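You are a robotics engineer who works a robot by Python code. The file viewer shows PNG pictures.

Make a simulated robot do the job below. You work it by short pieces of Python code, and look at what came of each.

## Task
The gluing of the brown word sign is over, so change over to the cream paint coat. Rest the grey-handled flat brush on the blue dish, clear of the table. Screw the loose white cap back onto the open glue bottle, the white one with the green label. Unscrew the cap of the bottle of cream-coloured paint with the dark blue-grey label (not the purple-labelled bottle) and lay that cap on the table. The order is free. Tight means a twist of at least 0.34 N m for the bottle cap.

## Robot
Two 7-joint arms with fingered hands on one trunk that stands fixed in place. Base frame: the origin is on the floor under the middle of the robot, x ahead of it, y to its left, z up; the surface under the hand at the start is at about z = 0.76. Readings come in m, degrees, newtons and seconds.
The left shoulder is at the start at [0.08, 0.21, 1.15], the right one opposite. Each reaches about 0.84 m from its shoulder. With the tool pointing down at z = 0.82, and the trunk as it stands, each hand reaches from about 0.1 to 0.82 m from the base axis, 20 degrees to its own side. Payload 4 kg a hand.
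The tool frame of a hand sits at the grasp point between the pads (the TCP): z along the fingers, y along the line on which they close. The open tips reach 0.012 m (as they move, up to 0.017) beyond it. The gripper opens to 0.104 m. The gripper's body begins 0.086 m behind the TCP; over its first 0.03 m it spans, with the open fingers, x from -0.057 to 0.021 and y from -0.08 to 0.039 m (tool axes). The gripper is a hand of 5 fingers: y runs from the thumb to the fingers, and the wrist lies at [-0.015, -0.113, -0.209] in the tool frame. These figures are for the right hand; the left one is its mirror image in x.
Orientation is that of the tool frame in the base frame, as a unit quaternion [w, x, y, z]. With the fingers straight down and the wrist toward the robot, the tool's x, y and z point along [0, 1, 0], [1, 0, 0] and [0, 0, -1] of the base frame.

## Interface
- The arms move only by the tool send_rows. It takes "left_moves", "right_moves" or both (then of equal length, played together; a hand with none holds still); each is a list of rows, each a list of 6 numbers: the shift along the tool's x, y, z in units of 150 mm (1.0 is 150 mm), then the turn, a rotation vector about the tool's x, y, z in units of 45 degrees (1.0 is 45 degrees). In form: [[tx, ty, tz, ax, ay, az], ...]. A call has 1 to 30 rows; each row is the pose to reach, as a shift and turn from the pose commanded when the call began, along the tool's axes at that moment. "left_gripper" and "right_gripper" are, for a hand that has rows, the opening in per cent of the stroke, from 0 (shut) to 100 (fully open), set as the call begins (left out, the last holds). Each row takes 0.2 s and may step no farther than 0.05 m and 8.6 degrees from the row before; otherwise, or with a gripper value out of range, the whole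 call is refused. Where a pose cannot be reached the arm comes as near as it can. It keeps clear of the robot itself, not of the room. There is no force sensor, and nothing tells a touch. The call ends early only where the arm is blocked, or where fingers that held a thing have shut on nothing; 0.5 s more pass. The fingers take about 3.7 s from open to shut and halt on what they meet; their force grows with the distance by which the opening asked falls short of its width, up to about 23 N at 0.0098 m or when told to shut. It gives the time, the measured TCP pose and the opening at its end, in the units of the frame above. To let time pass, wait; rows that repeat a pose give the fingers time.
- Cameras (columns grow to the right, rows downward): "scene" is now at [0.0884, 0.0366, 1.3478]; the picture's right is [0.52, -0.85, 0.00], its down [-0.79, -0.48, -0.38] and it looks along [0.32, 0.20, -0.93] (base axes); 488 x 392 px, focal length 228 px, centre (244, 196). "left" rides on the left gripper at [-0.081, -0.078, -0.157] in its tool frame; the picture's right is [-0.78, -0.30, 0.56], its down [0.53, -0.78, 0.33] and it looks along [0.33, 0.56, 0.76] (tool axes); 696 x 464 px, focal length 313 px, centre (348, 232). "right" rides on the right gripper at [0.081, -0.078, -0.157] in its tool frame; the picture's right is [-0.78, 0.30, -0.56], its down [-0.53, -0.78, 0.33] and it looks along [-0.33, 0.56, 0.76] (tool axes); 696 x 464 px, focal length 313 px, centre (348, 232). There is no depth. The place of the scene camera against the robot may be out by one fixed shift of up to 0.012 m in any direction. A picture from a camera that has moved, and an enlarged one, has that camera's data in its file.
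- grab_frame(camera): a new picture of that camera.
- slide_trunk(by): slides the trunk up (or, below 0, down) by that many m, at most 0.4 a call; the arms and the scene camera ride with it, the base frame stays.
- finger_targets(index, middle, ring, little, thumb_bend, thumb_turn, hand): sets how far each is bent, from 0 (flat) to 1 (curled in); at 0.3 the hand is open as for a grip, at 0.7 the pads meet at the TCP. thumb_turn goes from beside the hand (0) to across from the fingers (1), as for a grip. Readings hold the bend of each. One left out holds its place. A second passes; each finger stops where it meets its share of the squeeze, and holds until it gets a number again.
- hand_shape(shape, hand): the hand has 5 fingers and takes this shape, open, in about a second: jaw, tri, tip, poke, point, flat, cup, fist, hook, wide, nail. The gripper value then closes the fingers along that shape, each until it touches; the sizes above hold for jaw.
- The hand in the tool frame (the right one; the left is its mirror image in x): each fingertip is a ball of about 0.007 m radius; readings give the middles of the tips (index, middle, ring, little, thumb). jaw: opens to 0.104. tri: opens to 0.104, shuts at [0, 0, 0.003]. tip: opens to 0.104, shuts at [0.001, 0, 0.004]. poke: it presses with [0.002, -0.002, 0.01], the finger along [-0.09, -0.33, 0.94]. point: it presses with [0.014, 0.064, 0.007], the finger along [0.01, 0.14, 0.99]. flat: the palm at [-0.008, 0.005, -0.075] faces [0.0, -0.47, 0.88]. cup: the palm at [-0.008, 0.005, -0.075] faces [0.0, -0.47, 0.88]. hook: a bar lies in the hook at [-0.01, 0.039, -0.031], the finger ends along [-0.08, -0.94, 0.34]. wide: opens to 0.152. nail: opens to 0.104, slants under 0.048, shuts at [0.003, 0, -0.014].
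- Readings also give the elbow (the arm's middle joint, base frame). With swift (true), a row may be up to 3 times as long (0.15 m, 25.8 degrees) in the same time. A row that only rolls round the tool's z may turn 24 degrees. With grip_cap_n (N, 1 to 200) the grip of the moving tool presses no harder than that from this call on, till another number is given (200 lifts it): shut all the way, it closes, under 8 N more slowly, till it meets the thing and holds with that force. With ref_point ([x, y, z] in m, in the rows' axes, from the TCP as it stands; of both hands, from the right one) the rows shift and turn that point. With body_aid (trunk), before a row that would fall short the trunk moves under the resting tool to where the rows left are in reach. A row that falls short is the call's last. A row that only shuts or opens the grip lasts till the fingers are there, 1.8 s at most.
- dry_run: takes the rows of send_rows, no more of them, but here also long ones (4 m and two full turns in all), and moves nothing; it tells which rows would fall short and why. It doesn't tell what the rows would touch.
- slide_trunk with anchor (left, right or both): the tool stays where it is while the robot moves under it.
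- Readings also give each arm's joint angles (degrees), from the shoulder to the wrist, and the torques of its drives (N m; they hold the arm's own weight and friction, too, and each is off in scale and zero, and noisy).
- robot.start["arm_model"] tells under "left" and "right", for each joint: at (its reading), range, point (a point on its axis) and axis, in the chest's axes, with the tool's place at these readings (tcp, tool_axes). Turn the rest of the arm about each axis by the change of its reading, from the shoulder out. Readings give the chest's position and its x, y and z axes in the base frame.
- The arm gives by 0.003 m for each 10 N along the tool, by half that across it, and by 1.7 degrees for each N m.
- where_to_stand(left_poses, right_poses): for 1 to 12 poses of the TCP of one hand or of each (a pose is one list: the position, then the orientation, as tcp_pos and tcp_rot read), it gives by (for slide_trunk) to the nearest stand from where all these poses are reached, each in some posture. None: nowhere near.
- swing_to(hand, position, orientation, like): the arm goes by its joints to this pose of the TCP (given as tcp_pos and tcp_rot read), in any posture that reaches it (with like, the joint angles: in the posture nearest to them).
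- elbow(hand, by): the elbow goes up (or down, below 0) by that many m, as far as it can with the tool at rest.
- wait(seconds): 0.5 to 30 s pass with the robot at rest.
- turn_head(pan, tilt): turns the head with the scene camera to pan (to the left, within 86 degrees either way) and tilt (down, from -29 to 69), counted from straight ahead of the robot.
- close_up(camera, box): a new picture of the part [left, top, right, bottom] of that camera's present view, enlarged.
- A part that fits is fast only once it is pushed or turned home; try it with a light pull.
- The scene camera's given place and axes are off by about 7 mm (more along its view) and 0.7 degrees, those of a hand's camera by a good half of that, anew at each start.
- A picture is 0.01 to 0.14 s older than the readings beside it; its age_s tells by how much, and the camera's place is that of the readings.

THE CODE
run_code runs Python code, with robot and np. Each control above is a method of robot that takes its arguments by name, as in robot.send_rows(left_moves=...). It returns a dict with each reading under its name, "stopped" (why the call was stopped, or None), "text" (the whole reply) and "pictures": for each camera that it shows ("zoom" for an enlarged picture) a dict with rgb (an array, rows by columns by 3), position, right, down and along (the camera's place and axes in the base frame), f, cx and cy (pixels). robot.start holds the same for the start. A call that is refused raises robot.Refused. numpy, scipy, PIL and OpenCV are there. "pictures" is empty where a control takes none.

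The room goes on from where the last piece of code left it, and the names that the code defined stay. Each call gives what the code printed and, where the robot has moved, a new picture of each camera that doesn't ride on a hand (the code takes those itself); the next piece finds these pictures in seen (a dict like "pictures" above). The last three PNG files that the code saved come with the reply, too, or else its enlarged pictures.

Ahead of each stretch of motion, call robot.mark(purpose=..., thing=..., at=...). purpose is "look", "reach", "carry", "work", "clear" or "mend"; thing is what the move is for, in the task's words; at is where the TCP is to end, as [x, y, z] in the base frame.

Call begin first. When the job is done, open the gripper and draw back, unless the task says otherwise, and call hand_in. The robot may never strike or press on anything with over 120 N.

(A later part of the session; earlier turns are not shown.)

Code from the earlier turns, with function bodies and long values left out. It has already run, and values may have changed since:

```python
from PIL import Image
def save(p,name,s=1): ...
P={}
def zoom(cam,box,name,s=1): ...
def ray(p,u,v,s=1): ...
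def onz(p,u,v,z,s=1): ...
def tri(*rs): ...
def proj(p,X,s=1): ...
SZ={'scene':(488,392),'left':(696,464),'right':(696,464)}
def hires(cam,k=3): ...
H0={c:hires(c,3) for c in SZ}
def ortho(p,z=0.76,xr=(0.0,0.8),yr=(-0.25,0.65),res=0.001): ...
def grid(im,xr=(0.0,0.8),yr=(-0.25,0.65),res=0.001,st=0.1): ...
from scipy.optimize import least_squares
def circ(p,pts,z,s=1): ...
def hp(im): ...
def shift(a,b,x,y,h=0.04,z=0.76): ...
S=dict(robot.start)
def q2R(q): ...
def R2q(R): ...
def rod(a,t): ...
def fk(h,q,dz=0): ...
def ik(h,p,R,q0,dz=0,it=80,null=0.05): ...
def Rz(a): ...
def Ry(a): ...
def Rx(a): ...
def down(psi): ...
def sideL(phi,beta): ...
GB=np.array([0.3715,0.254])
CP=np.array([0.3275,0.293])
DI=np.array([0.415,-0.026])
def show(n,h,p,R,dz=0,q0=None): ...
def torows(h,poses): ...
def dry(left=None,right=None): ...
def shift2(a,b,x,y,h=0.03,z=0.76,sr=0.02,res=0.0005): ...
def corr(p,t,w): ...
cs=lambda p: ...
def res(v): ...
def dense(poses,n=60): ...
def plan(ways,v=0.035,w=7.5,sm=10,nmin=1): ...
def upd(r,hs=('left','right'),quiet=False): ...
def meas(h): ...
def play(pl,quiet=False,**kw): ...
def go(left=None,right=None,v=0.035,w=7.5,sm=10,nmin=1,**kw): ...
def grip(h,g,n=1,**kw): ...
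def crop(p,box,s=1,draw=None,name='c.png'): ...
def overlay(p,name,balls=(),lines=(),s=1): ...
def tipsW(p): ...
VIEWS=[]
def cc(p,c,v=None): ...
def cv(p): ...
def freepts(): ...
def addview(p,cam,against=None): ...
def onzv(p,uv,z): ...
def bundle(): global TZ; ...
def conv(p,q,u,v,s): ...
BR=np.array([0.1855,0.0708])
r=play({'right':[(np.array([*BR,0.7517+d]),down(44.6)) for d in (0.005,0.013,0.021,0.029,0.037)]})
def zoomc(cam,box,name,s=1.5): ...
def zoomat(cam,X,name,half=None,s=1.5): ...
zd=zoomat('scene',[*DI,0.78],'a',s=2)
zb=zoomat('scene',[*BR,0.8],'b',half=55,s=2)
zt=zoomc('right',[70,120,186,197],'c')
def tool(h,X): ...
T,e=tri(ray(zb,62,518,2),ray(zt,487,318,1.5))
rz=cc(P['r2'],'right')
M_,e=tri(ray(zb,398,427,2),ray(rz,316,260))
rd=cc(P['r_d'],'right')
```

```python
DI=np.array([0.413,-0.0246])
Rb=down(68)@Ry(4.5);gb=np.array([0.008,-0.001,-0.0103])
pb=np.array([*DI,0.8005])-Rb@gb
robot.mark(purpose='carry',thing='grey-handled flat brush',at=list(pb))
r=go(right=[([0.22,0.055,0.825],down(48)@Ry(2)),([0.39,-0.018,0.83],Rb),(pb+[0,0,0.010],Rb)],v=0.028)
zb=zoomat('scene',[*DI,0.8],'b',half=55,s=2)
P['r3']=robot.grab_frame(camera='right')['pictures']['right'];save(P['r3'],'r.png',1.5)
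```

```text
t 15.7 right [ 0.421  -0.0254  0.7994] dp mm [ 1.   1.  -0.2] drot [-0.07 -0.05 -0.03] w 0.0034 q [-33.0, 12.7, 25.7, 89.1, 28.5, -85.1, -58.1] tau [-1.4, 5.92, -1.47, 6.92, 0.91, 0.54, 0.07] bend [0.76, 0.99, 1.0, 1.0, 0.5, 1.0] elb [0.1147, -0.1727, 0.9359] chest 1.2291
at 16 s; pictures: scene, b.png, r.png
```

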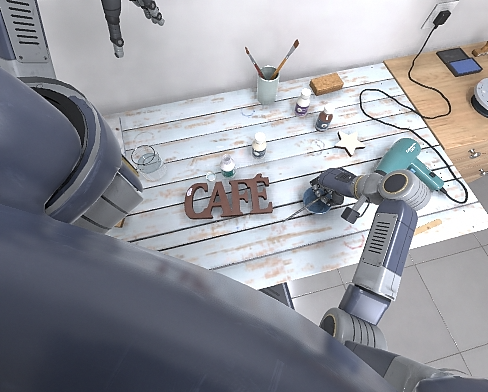

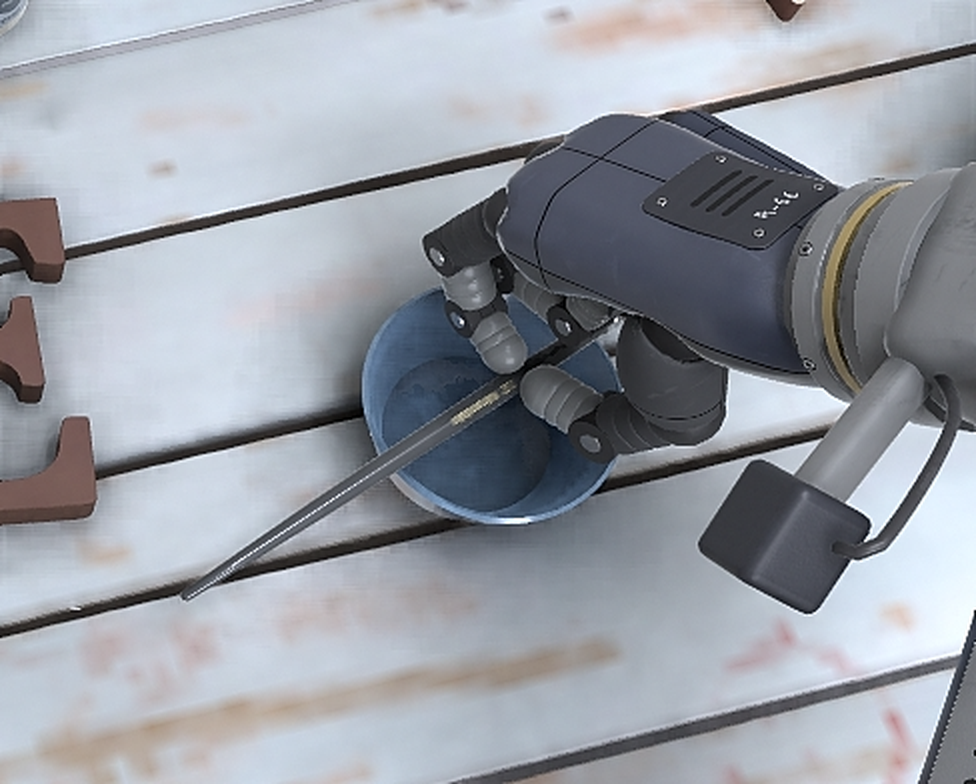

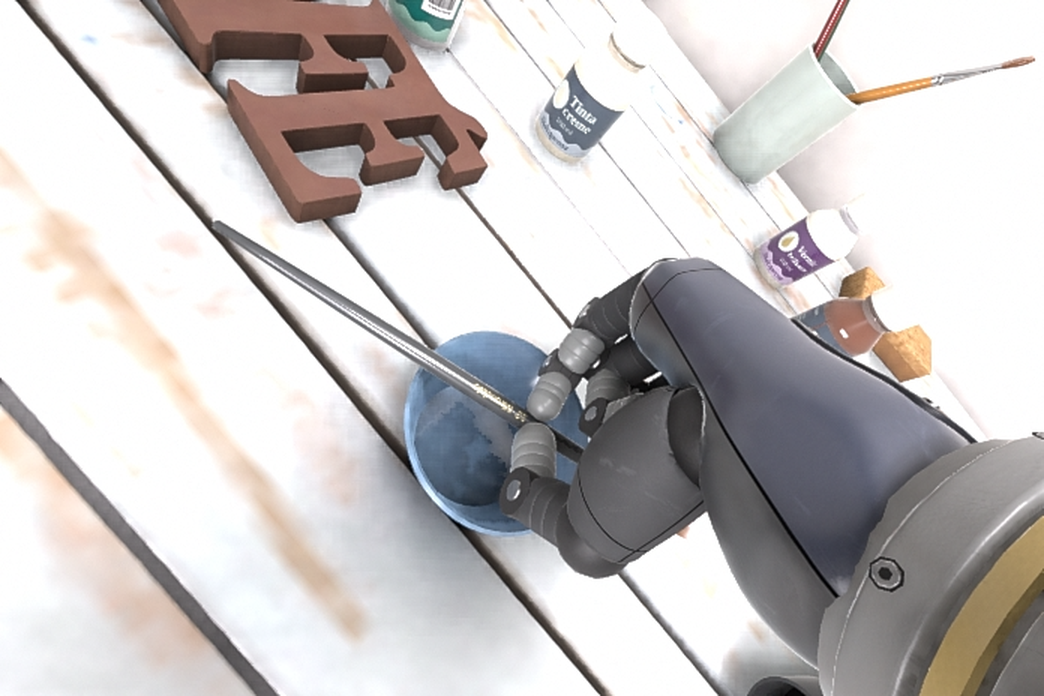

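```python
rz=cc(P['r3'],'right')
T,e=tri(ray(zb,184,598,2),ray(rz,215,225,1.5));print(T,e,tool('right',T))
M_,e=tri(ray(zb,452,421,2),ray(rz,474,386,1.5));print(M_,e,tool('right',M_))
M2,e=tri(ray(zb,514,383,2),ray(rz,526,418,1.5));print(M2,e,tool('right',M2))
def ring(c,z,r_,n=50): t=np.linspace(0,2*np.pi,n);return np.c_[c[0]+r_*np.cos(t),c[1]+r_*np.sin(t),np.full(n,z)]
z=zoomc('right',[240,200,440,365],'a',1.5)
overlay(z,'a.png',lines=[ring(DI,0.7968,0.043)],s=1.5)
```

```text
[0.2995 0.0315 0.8019] [0.0, 0.0] [0.1338 0.0071 0.0078]
[ 0.3925 -0.0151  0.8102] [0.0002, 0.0002] [ 0.031  -0.0011 -0.0084]
[ 0.4125 -0.0263  0.8142] [0.0003, 0.0003] [ 0.0087 -0.004  -0.0142]
at 16 s; pictures: a.png
```

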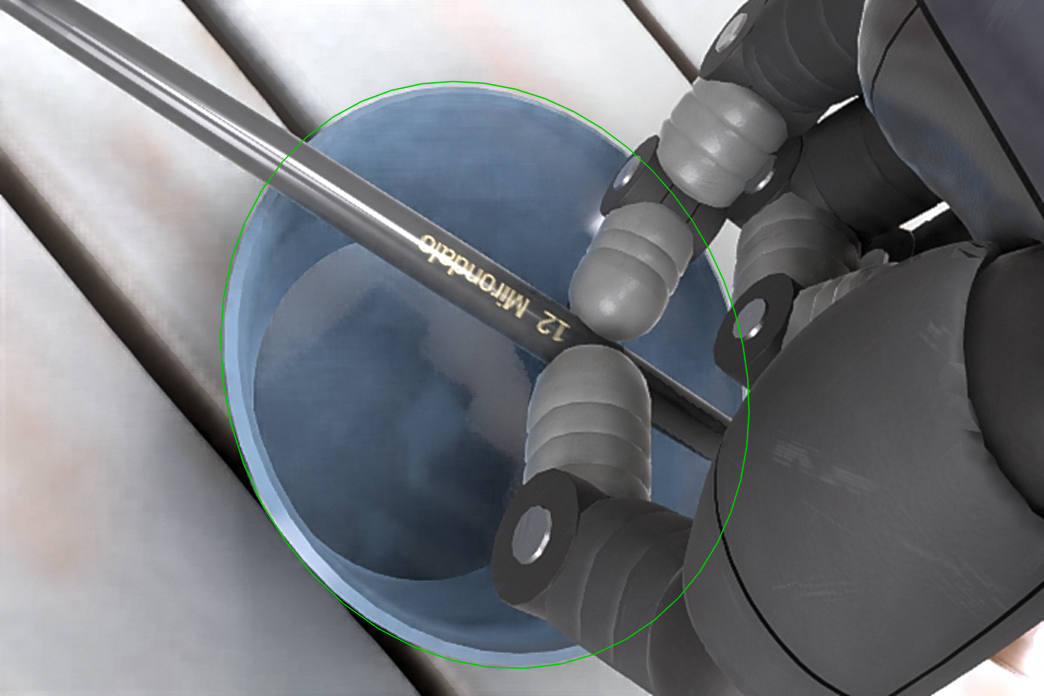

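```python
Rb=down(68)@Ry(7.5);gb=np.array([0.011,-0.0025,-0.0106])
pb=np.array([*DI,0.8003])-Rb@gb
r=go(right=[(pb,Rb)],v=0.004)
z=zoomc('right',[100,100,440,365],'a',1.5)
robot.mark(purpose='clear',thing='grey-handled flat brush',at=list(pb+[0,0,0.05]))
r=grip('right',17)
z=zoomc('right',[100,100,440,365],'c',1.5)
zb=zoomat('scene',[*DI,0.8],'b',half=55,s=2)
```

```text
t 16.8 right [ 0.4224 -0.0262  0.7887] dp mm [-0.4 -0.4  0.3] drot [ 0.18  0.06 -0.09] w 0.0034 q [-31.6, 14.4, 26.4, 84.8, 29.6, -85.7, -59.2] tau [-1.25, 6.21, -1.45, 5.26, 0.89, 0.3, -0.09] bend [0.76, 0.99, 1.0, 1.0, 0.5, 1.0] elb [0.1235, -0.1681, 0.9354] chest 1.2291
t 18.3 right [ 0.4225 -0.0264  0.7881] dp mm [-0.3 -0.6 -0.3] drot [ 0.07  0.08 -0.08] w 0.0176 q [-31.6, 14.3, 26.4, 84.8, 29.5, -85.6, -59.3] tau [-1.22, 6.6, -1.53, 6.61, 1.06, 0.39, 0.03] bend [0.73, 0.93, 0.96, 0.97, 0.5, 1.0] elb [0.1247, -0.17, 0.9363] chest 1.2291
at 18 s; pictures: scene, a.png, c.png, b.png
```

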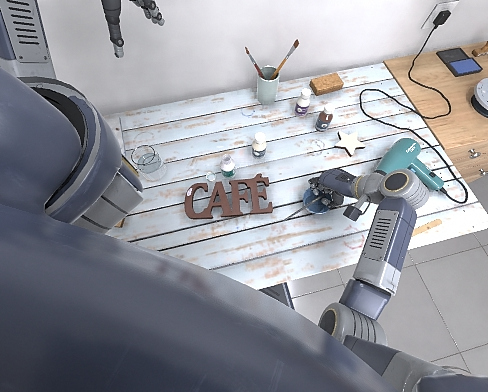

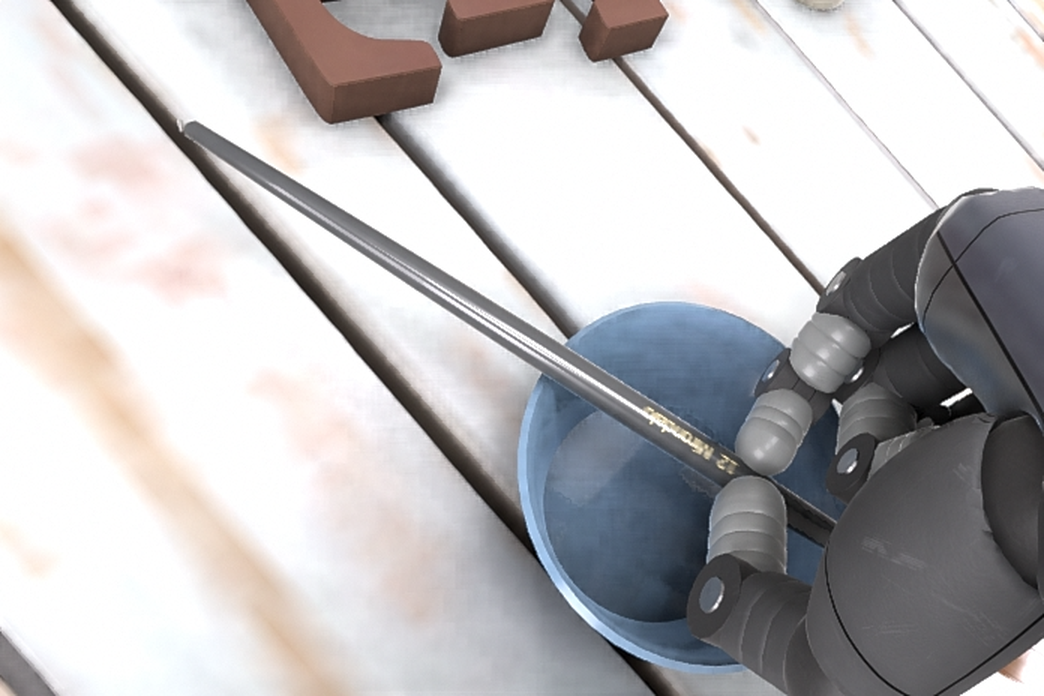

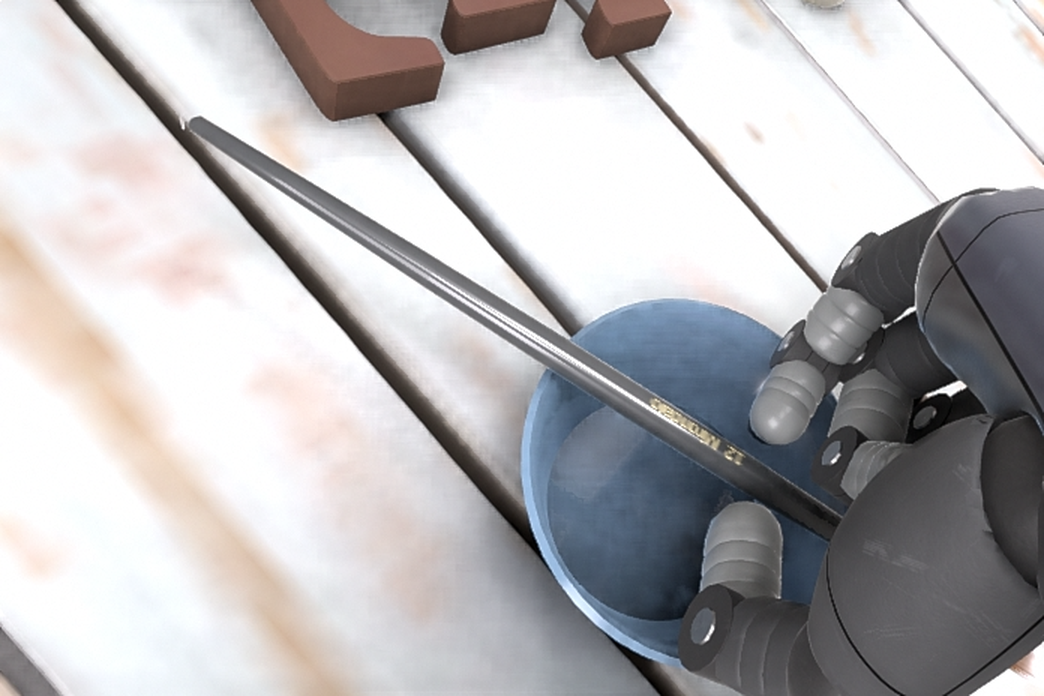

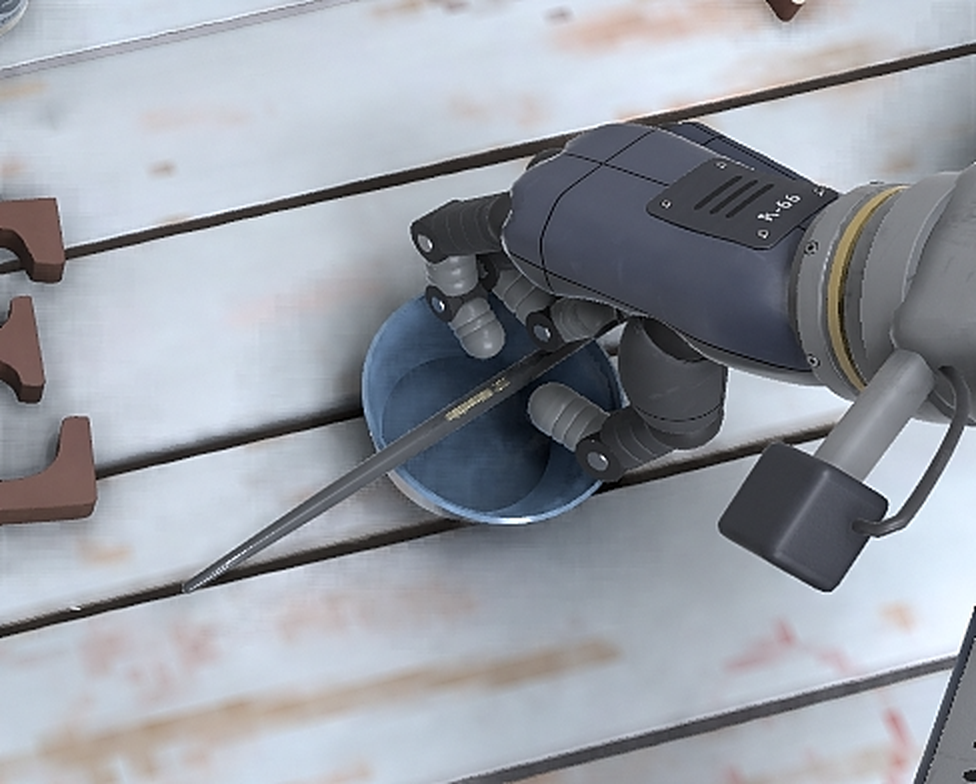

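```python
H2r=hires('right',3);addview(H2r,'right',[0,2,3,4]);bundle()
sb=cc(P['s_b'],'scene');lb=cc(P['l_b'],'left');lc=cc(P['l_c'],'left');rc=cc(P['r_c'],'right')
for z in (0.776,0.78):
    print('cap',circ(lb,[(750,457),(872,548),(664,522),(785,613),(690,476),(845,596)],z,1.5),circ(sb,[(146,599),(213,654),(82,655),(150,711)],z,2))
print('pbase s',circ(sb,[(682,370),(700,415),(770,447),(830,430),(862,390)],0.762,2))
print('pbase l',circ(lc,[(276,485),(330,555),(435,583),(530,562),(600,508)],0.762,1.5))
print('pbase r',circ(rc,[(335,520),(400,582),(505,608),(610,588),(700,515)],0.762,1.5))
print('gbase s',circ(sb,[(288,645),(320,681),(378,697),(440,678),(472,630)],0.762,2))
print('gbase l',circ(lb,[(645,270),(680,340),(740,374),(810,385),(880,370),(920,340)],0.762,1.5))
DZ=0.079
qr=np.array(S['right_joint angles']);ql=np.array(S['left_joint angles'])
qp=show('pick','left',[*CP,0.775],down(45),DZ,ql)
show('hold','left',[*GB,0.80],sideL(-62,25),DZ,qp)
for pos in ([0.38,0.17,0.98],[0.40,0.20,1.0]):
  for a in (75,90,105):
    for e in (5,20):
        print(pos,a,e)
        show(' ','left',pos,sideL(a-180,-e),DZ,qp);show(' ','right',pos,down(a)@Rx(-(90-e)),DZ,qr)
print((down(90)@Rx(-70))[:,2],sideL(-90,-20)[:,2])
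zs=zoomat('scene',[*CP,0.77],'a',s=2)
xr=(0.26,0.41);yr=(0.21,0.37)
Image.fromarray(grid(ortho(zs,0.778,xr,yr,0.0002),xr,yr,0.0002,0.02)).save('b.png')
Image.fromarray(grid(ortho(cv(H0['left']),0.778,xr,yr,0.0002),xr,yr,0.0002,0.02)).save('c.png')
```

```text
match 0 5 12
match 2 5 9
match 3 5 19
match 4 5 6
scene [ 0.0094  0.0038  0.011   0.0067 -0.006   0.009 ] sd [0.0016 0.0014 0.002  0.0014 0.002  0.0021]
left [-0.0014  0.0003  0.0008 -0.0051 -0.0014  0.0009] sd [0.0018 0.0015 0.0017 0.0023 0.0024 0.0023]
right [-0.003   0.0008 -0.0052  0.0012 -0.0007 -0.0011] sd [0.0012 0.0013 0.0015 0.0015 0.0014 0.0018]
TZ 0.7598319821134171 0.0018912708176169113 med res 0.06449640009732327 mm
cap (array([0.3246, 0.2968]), np.float64(0.016), np.float64(0.00027)) (array([0.3243, 0.2951]), np.float64(0.0156), np.float64(9e-05))
cap (array([0.3245, 0.2974]), np.float64(0.0159), np.float64(0.00027)) (array([0.3227, 0.2932]), np.float64(0.0154), np.float64(8e-05))
pbase s (array([0.4813, 0.2121]), np.float64(0.0233), np.float64(0.00013))
pbase l (array([0.4809, 0.2116]), np.float64(0.023), np.float64(0.00012))
pbase r (array([0.4812, 0.2127]), np.float64(0.0231), np.float64(0.00012))
gbase s (array([0.3689, 0.2595]), np.float64(0.0236), np.float64(0.00017))
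gbase l (array([0.3692, 0.2577]), np.float64(0.0239), np.float64(0.00016))
pick left dz 0.079 [ 34. -27. -18. 115. -27. -57.  34.] err 0.000 margin 32 elbow [-0.05  0.13  0.97] wrist [0.24 0.22 0.98]
hold left dz 0.079 [ 17. -19.  27.  88.  85. -64. -27.] err 0.000 margin 47 elbow [-0.03  0.17  0.95] wrist [0.18 0.37 0.87]
[0.38, 0.17, 0.98] 75 5
  left dz 0.079 [  60.    6.  -24.   84.   96. -104.    4.] err 0.000 margin 11 elbow [0.08 0.23 0.93] wrist [0.32 0.4  0.95]
  right dz 0.079 [ -69.    7.   41.   73.  132.  -63. -127.] err 0.000 margin 32 elbow [ 0.08 -0.19  0.93] wrist [ 0.34 -0.04  0.89]
[0.38, 0.17, 0.98] 75 20
  left dz 0.079 [  49.    3.  -14.   76.  105. -104.    5.] err 0.000 margin 11 elbow [0.08 0.21 0.93] wrist [0.32 0.38 0.89]
  right dz 0.079 [ -45.    3.   15.   87.  113.  -48. -107.] err 0.000 margin 51 elbow [ 0.07 -0.21  0.93] wrist [ 0.33 -0.06  0.94]
[0.38, 0.17, 0.98] 90 5
  left dz 0.079 [-10.  -9.  45.  95. 100. -88.   1.] err 0.000 margin 27 elbow [0.02 0.21 0.93] wrist [0.27 0.38 0.95]
  right dz 0.079 [ -58.   18.   45.   62.  112.  -83. -112.] err 0.000 margin 32 elbow [ 0.11 -0.13  0.94] wrist [ 0.4  -0.05  0.89]
[0.38, 0.17, 0.98] 90 20
  left dz 0.079 [  3.  -9.  30.  86. 111. -89.  -0.] err 0.000 margin 26 elbow [0.02 0.2  0.94] wrist [0.27 0.36 0.89]
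  right dz 0.079 [-45.  14.  26.  76. 103. -71. -98.] err 0.000 margin 44 elbow [ 0.11 -0.17  0.93] wrist [ 0.4  -0.07  0.94]
[0.38, 0.17, 0.98] 105 5
  left dz 0.079 [ 16. -20.  20. 104. 102. -73.  -3.] err 0.000 margin 42 elbow [-0.03  0.17  0.95] wrist [0.22 0.34 0.95]
  right dz 0.079 [ -36.   27.   22.   47.  112.  -95. -107.] err 0.000 margin 20 elbow [ 0.17 -0.13  0.95] wrist [ 0.45 -0.04  0.89]
[0.38, 0.17, 0.98] 105 20
  left dz 0.079 [ 32. -18.   5.  94. 111. -79.  -7.] err 0.000 margin 36 elbow [-0.01  0.15  0.95] wrist [0.22 0.33 0.89]
  right dz 0.079 [-25.  24.   4.  61. 106. -85. -96.] err 0.000 margin 30 elbow [ 0.18 -0.16  0.95] wrist [ 0.46 -0.05  0.94]
[0.4, 0.2, 1.0] 75 5
  left dz 0.079 [  70.   15.  -38.   81.  103. -100.    6.] err 0.000 margin 15 elbow [0.09 0.27 0.94] wrist [0.34 0.43 0.97]
  right dz 0.079 [ -76.   17.   56.   70.  119.  -64. -122.] err 0.000 margin 31 elbow [ 0.08 -0.13  0.94] wrist [ 0.36 -0.01  0.91]
[0.4, 0.2, 1.0] 75 20
  left dz 0.079 [  62.   11.  -30.   74.  110. -102.    8.] err 0.000 margin 13 elbow [0.09 0.25 0.93] wrist [0.34 0.41 0.91]
  right dz 0.079 [ -54.   10.   25.   84.  107.  -47. -103.] err 0.000 margin 53 elbow [ 0.09 -0.18  0.93] wrist [ 0.35 -0.03  0.96]
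[0.4, 0.2, 1.0] 90 5
  left dz 0.079 [ 38.   1.   6.  92.  94. -96.   7.] err 0.000 margin 19 elbow [0.07 0.2  0.93] wrist [0.29 0.41 0.97]
  right dz 0.079 [ -57.   25.   46.   59.  107.  -82. -111.] err 0.000 margin 33 elbow [ 0.13 -0.11  0.95] wrist [ 0.42 -0.02  0.91]
[0.4, 0.2, 1.0] 90 20
  left dz 0.079 [ 26.  -1.  15.  84. 106. -94.   6.] err 0.000 margin 21 elbow [0.06 0.19 0.93] wrist [0.29 0.39 0.91]
  right dz 0.079 [-47.  20.  27.  72.  99. -70. -96.] err 0.000 margin 45 elbow [ 0.13 -0.14  0.94] wrist [ 0.42 -0.04  0.96]
[0.4, 0.2, 1.0] 105 5
  left dz 0.079 [ 10. -13.  29. 102. 100. -76.   3.] err 0.000 margin 39 elbow [0.   0.19 0.94] wrist [0.24 0.37 0.97]
  right dz 0.079 [ -38.   34.   25.   42.  108.  -94. -107.] err 0.000 margin 21 elbow [ 0.2  -0.11  0.97] wrist [ 0.47 -0.01  0.91]
[0.4, 0.2, 1.0] 105 20
  left dz 0.079 [ 29. -12.  10.  93. 110. -79.  -0.] err 0.000 margin 36 elbow [0.01 0.17 0.94] wrist [0.24 0.36 0.91]
  right dz 0.079 [-30.  31.   9.  56. 103. -84. -95.] err 0.000 margin 31 elbow [ 0.2  -0.14  0.96] wrist [ 0.48 -0.02  0.96]
[ 0.      0.9397 -0.342 ] [ 0.     -0.9397  0.342 ]
at 18 s; pictures: a.png, b.png, c.png
```

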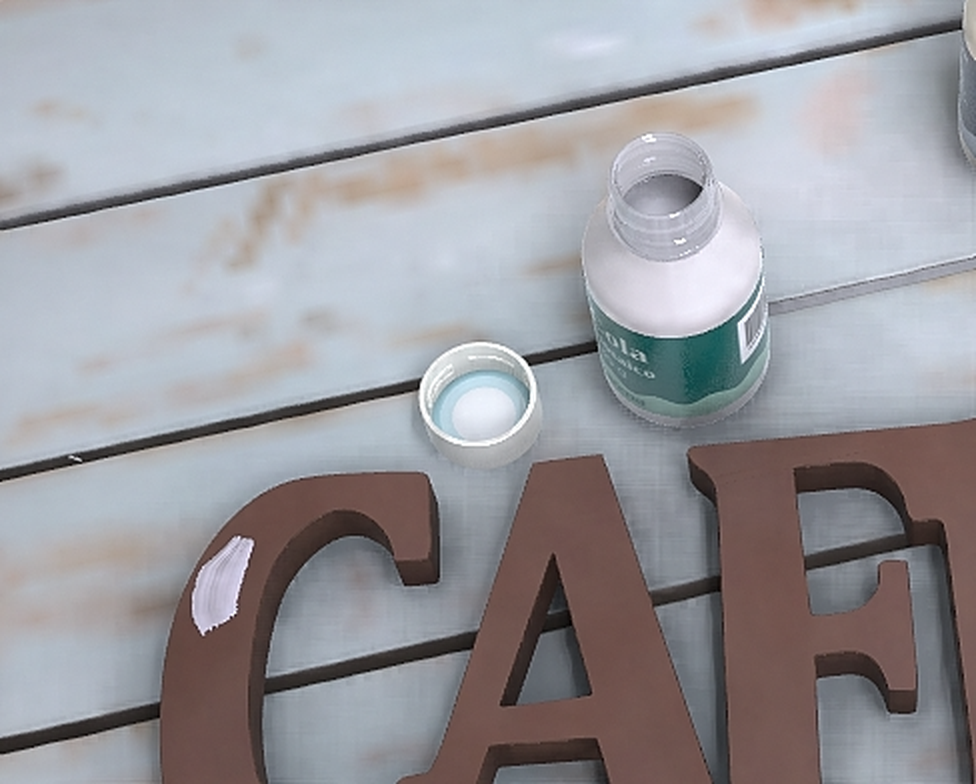

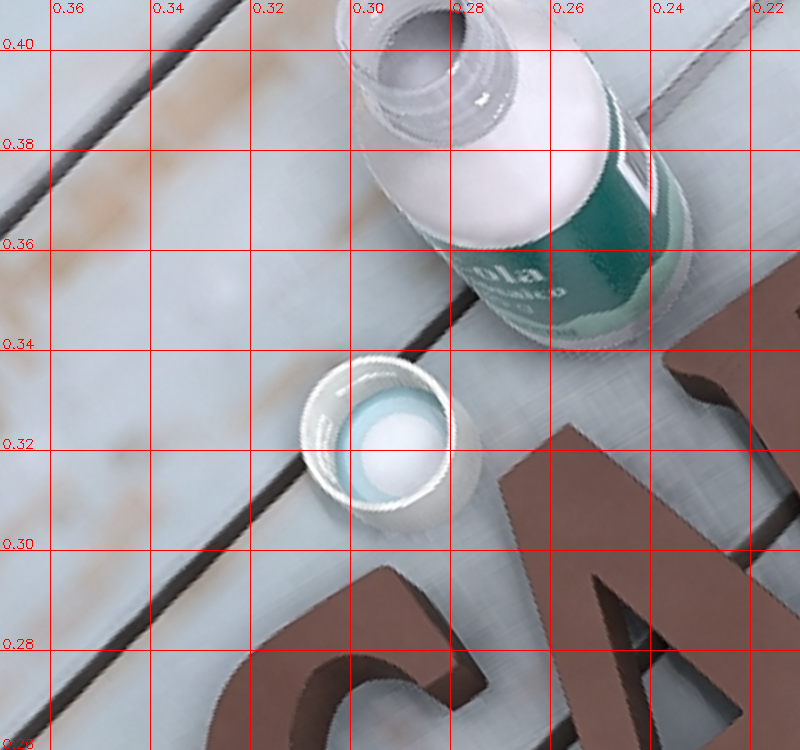

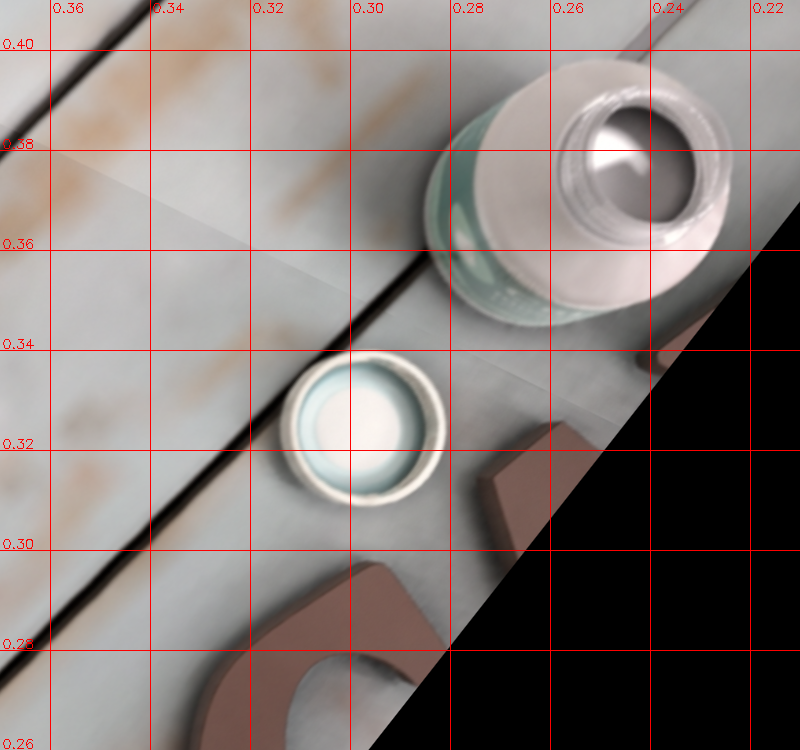

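```python
CP=np.array([0.3248,0.2963]);GB=np.array([0.369,0.2587]);PB=np.array([0.4812,0.2122])
HO=np.array([0.39,0.19,1.0]);RhL=sideL(98-180,-15);RhR=down(98)@Rx(-75)
sbR=HO-RhR[:,2]*0.10
dry(left=[([*CP,0.89],down(36)),([*CP,0.777],down(36)),([*CP,0.89],down(36)),(HO,RhL),(HO-RhL[:,2]*0.06,RhL),([0.33,0.33,0.86],sideL(-62,25)),([*GB,0.80],sideL(-62,25))])
ways=dict(left=[([0.345,0.36,0.98],down(20)),([0.32,0.305,0.89],down(36)),([*CP,0.815],down(36))],right=[(pb+[0,0,0.04],Rb),(pb+[0,0,0.09],Rb),(sbR,RhR)])
pl=plan(ways);print(len(pl['left']))
d=dry(**pl)
if 'every row is in reach' in d['text']:
    robot.mark(purpose='reach',thing='loose white cap',at=[*CP,0.815])
    r=upd(robot.hand_shape(shape='tip',hand='left'),['left']);print(r['left_fingertips'])
    r=play(pl,left_gripper=44);print(r['left_fingertips'])
    P['l1']=robot.grab_frame(camera='left')['pictures']['left'];save(P['l1'],'l.png',1.5)
    P['r4']=robot.grab_frame(camera='right')['pictures']['right'];save(P['r4'],'r.png',1.5)
```

```text
every row is in reach
left fingertips at the last pose, as now bent (base frame): [[0.422, 0.279, 0.806], [0.42, 0.285, 0.791], [0.415, 0.295, 0.777], [0.402, 0.314, 0.771], [0.317, 0.227, 0.801]]
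20
every row is in reach
left fingertips at the last pose, as now bent (base frame): [[0.374, 0.323, 0.814], [0.365, 0.337, 0.813], [0.356, 0.351, 0.817], [0.345, 0.362, 0.836], [0.276, 0.259, 0.815]]
right fingertips at the last pose, as now bent (base frame): [[0.401, 0.084, 1.045], [0.419, 0.048, 1.034], [0.436, 0.04, 1.033], [0.449, 0.036, 1.034], [0.404, 0.075, 1.014]]
t 19.2 left [0.3916 0.4598 1.1171] dp mm [ 0.4 -1.   1.1] drot [0.   0.   0.16] w 0.0977 q [79.4, 61.8, -32.6, 103.0, 64.2, -109.4, -5.4] tau [-0.32, 7.88, 4.07, 2.02, -0.02, 0.55, -0.1] bend [0.31, 0.9, 0.93, 0.93, 0.33, 0.97] elb [0.1161, 0.4646, 1.0751] chest 1.2291
[[0.0007, 0.0578, 0.0017], [0.0092, -0.0039, -0.0431], [0.0246, -0.0068, -0.0517], [0.0375, -0.0091, -0.0572], [0.0001, -0.0596, 0.0023]]
t 24.7 left [0.3233 0.2945 0.8169] dp mm [-1.5 -1.8  1.9] drot [ 0.1   0.2  -0.16] w 0.0454 q [80.3, -41.3, -37.9, 123.3, -13.8, -53.0, -17.1] tau [-0.51, -2.45, -1.44, 5.67, 0.17, 0.49, -0.1] bend [0.52, 0.93, 0.95, 0.96, 0.53, 1.0] elb [0.0326, 0.006, 1.0158] chest 1.2304
t 24.7 right [0.4033 0.0928 1.026 ] dp mm [-0.1 -1.5  0.1] drot [ 0.25  0.16 -0.08] w 0.0176 q [-41.0, 22.7, 42.3, 73.3, 97.4, -96.4, -86.8] tau [-1.56, 7.18, -1.82, 5.79, 1.74, 0.29, 0.02] bend [0.73, 0.93, 0.95, 0.97, 0.5, 1.0] elb [0.1501, -0.1344, 0.9485] chest 1.2304
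[[-0.0002, 0.0299, 0.0044], [0.0091, -0.0035, -0.047], [0.0256, -0.0072, -0.056], [0.0362, -0.0078, -0.062], [0.0002, -0.0307, 0.0038]]
at 25 s; pictures: scene, l.png, r.png
```

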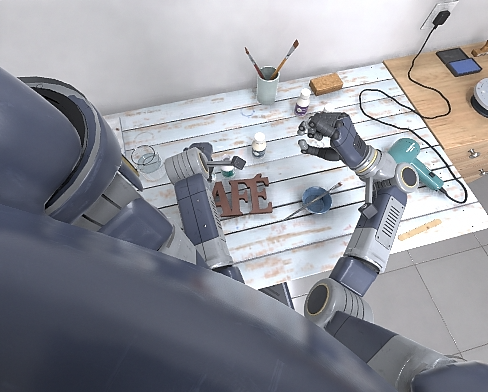

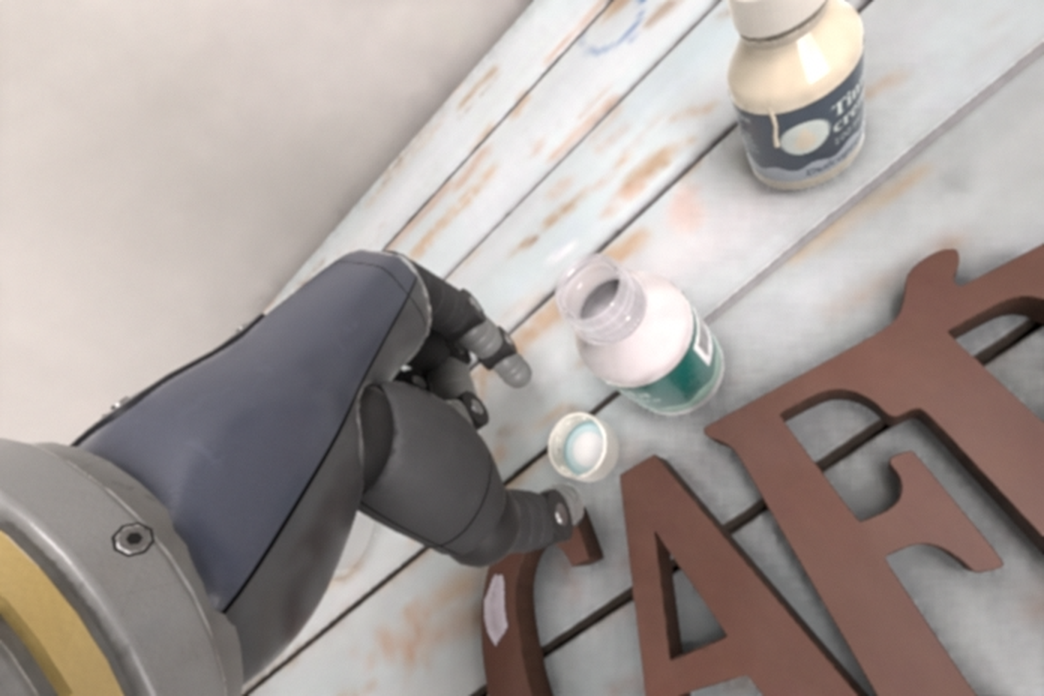

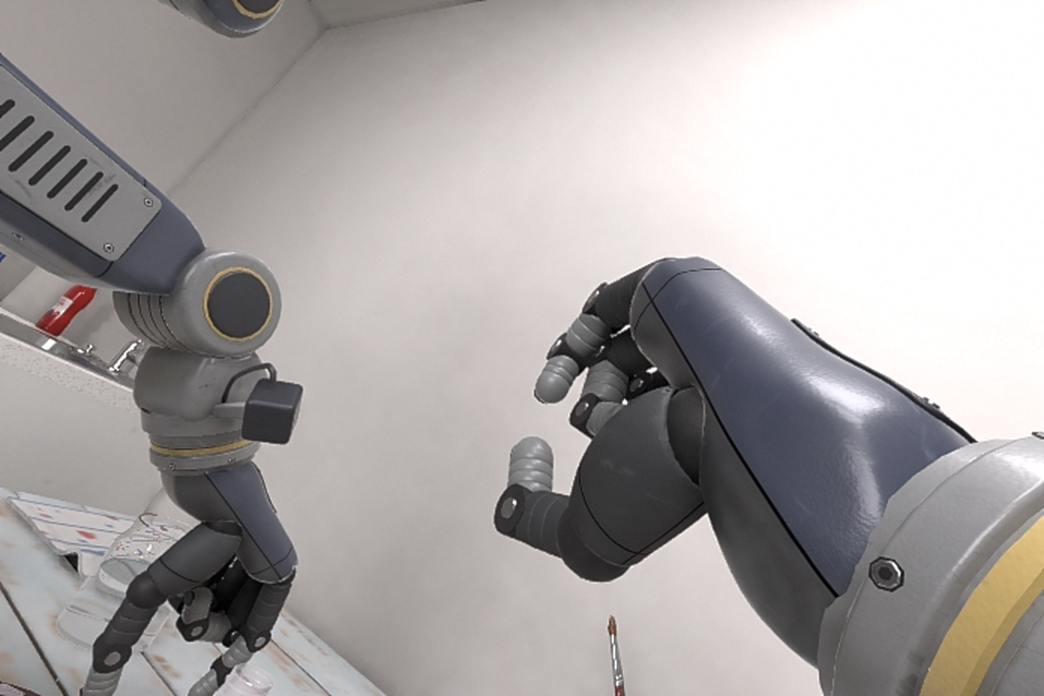

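```python
H3l=hires('left',3);H3l['tool']=meas('left');H3l['tips']=np.array(S['left_fingertips']);addview(H3l,'left',[0,1,2,3]);bundle()
za=zoomat('left',[*CP,0.772],'a');zg=zoomat('left',[*GB,0.815],'b',half=90);zp=zoomat('left',[*PB,0.815],'c',half=105)
```

```text
match 0 6 27
match 1 6 24
match 2 6 5
match 3 6 26
scene [ 0.009   0.0043  0.0106  0.007  -0.0055  0.009 ] sd [0.0014 0.0013 0.002  0.0014 0.0018 0.002 ]
left [-0.0011  0.0006 -0.0001 -0.0033 -0.0037 -0.0007] sd [0.0015 0.0011 0.0015 0.0017 0.0016 0.0018]
right [-0.0032  0.0011 -0.0054  0.0013 -0.0004 -0.0011] sd [0.0012 0.0012 0.0015 0.0014 0.0013 0.0017]
TZ 0.7595046381242376 0.0018334972692060328 med res 0.07163342285569185 mm
at 25 s; pictures: a.png, b.png, c.png
```

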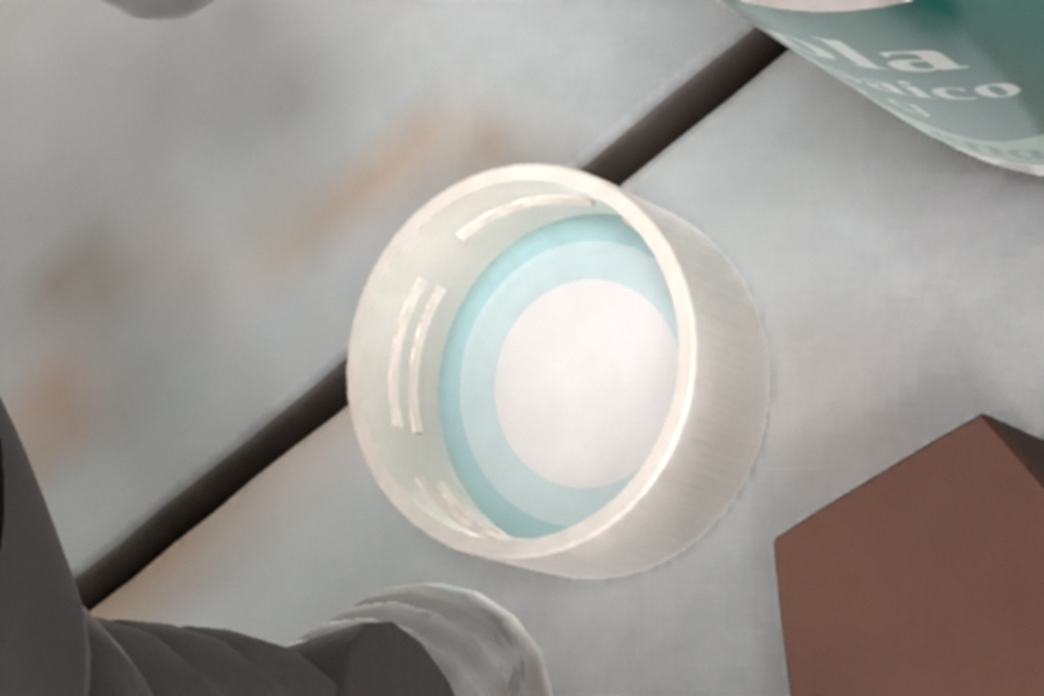

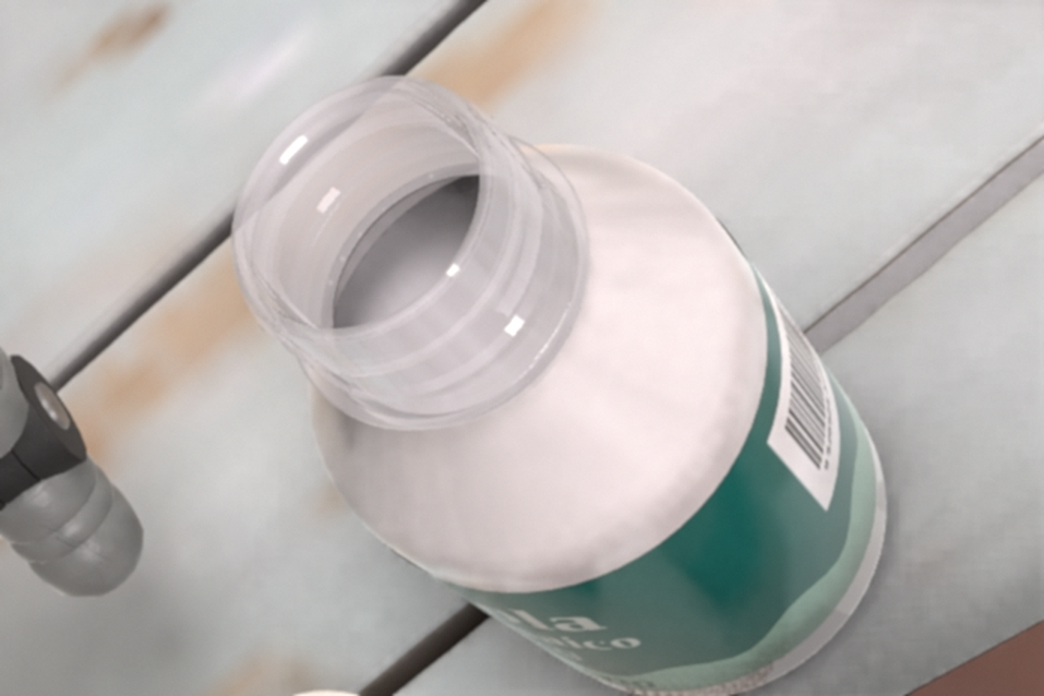

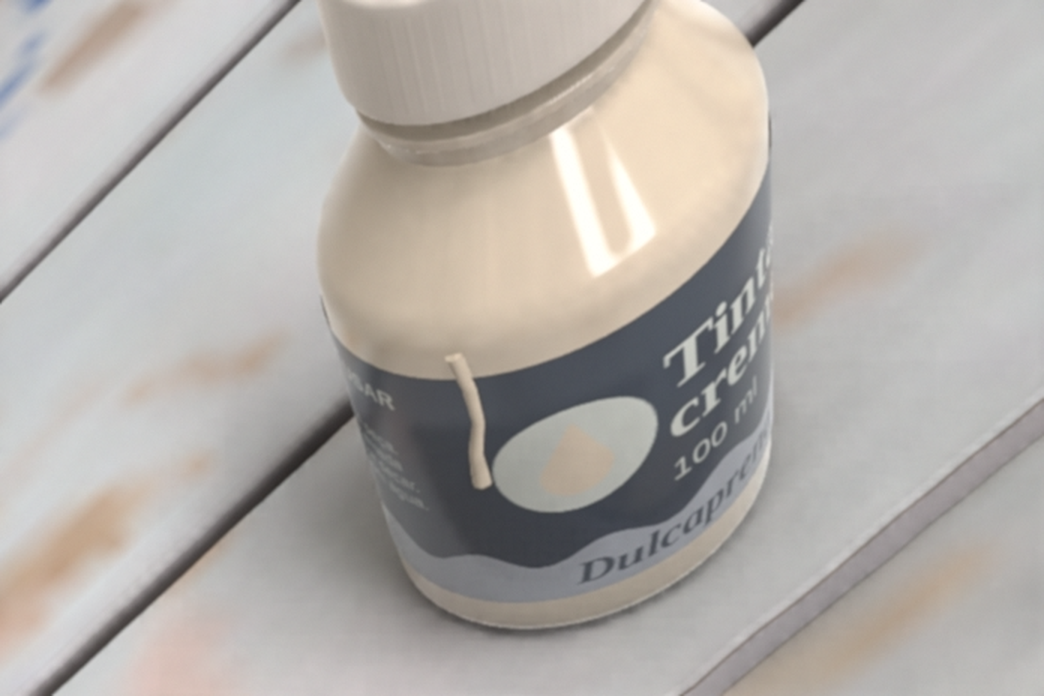

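```python
def fitring(obs,x0,fixc=None):
    def f(v):
        c=v[:2] if fixc is None else fixc
        return np.r_[np.concatenate([np.linalg.norm(onzv(p,np.array(pts,float)/s,v[2])[:,:2]-c,axis=1)-v[3] for p,pts,s in obs]),1e-4*(v-x0)]
    o=least_squares(f,np.array(x0,float));return o.x,round(float(np.std(o.fun)),5)
def vv(p,k): q=dict(p);q['cam']=VIEWS[k]['cam'];q['dv']=VIEWS[k]['dv'];return cv(q)
sb=vv(P['s_b'],0);lb=vv(P['l_b'],1);lc=vv(P['l_c'],1);rc=vv(P['r_c'],2)
za=vv(P['a'],6);zg=vv(P['b'],6);zp=vv(P['c'],6);print(VIEWS[6]['dv'])
print('cap rim',fitring([(lb,[(750,457),(872,548),(664,522),(785,613),(690,476),(845,596)],1.5),(sb,[(146,599),(213,654),(82,655),(150,711)],2),(za,[(535,163),(346,375),(698,350),(515,558),(410,215),(650,218),(640,497),(395,505)],1.5)],[*CP,0.775,0.016]))
print('cap base',circ(za,[(770,390),(745,285),(735,497),(600,579),(680,552)],0.761,1.5))
gm=fitring([(lb,[(850,122),(953,200),(765,178),(870,254)],1.5),(sb,[(347,346),(404,392),(294,392),(350,439)],2),(zg,[(390,76),(235,235),(494,180),(335,341),(290,125),(430,305)],1.5)],[*GB,0.85,0.012]);print('mouth',gm)
print('gbase',circ(zg,[(886,500),(870,580),(830,642),(770,690)],0.7615,1.5))
print('g label top',fitring([(zg,[(768,330),(745,440),(680,530),(600,576),(520,592),(460,585)],1.5)],[*GB,0.81,0.024],gm[0][:2]))
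print('g collar',fitring([(zg,[(588,250),(560,345),(500,405),(420,429),(350,412)],1.5)],[*GB,0.83,0.014],gm[0][:2]))
pt=fitring([(rc,[(535,135),(698,255),(351,280),(515,407),(400,180),(650,175),(650,355),(400,370)],1.5),(lc,[(525,106),(645,185),(363,215),(480,292),(420,130),(610,130),(600,258),(390,268)],1.5),(sb,[(797,64),(866,118),(727,120),(795,174)],2)],[*PB,0.85,0.016]);print('p cap top',pt)
print('p cap bottom',fitring([(zp,[(356,112),(420,125),(500,108),(580,65),(640,8)],1.5)],[*PB,0.83,0.016],pt[0][:2]))
print('p label top',fitring([(zp,[(340,345),(400,376),(520,370),(620,330),(700,270),(765,180)],1.5)],[*PB,0.81,0.023],pt[0][:2]))
print('pbase',circ(zp,[(420,590),(470,622),(530,630),(620,610),(700,565),(765,490)],0.7615,1.5))
overlay(crop(H3l,[850,560,1400,1180],1.6),'a.png',tipsW(H3l))
zr=zoomc('right',[20,320,236,464],'b');overlay(zr,'b.png',tipsW(H3l),s=1.5)
zs=zoomat('scene',[*DI,0.8],'c',half=55,s=2)
```

```text
[ 0.0002 -0.0001  0.0004  0.0009 -0.0017  0.0009]
cap rim (array([0.3247, 0.2965, 0.7737, 0.0158]), 0.0003)
cap base (array([0.3246, 0.2957]), np.float64(0.0155), np.float64(3e-05))
mouth (array([0.3689, 0.2595, 0.851 , 0.0123]), 0.0003)
gbase (array([0.3694, 0.2628]), np.float64(0.0259), np.float64(1e-05))
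g label top (array([0.369 , 0.2587, 0.8114, 0.0231]), 7e-05)
g collar (array([0.369 , 0.2587, 0.8349, 0.0144]), 8e-05)
p cap top (array([0.481 , 0.2121, 0.8546, 0.0156]), 0.0002)
p cap bottom (array([0.4812, 0.2122, 0.8401, 0.0159]), 8e-05)
p label top (array([0.4812, 0.2122, 0.8118, 0.0235]), 0.00011)
pbase (array([0.481 , 0.2122]), np.float64(0.0231), np.float64(0.00017))
at 25 s; pictures: a.png, b.png, c.png
```

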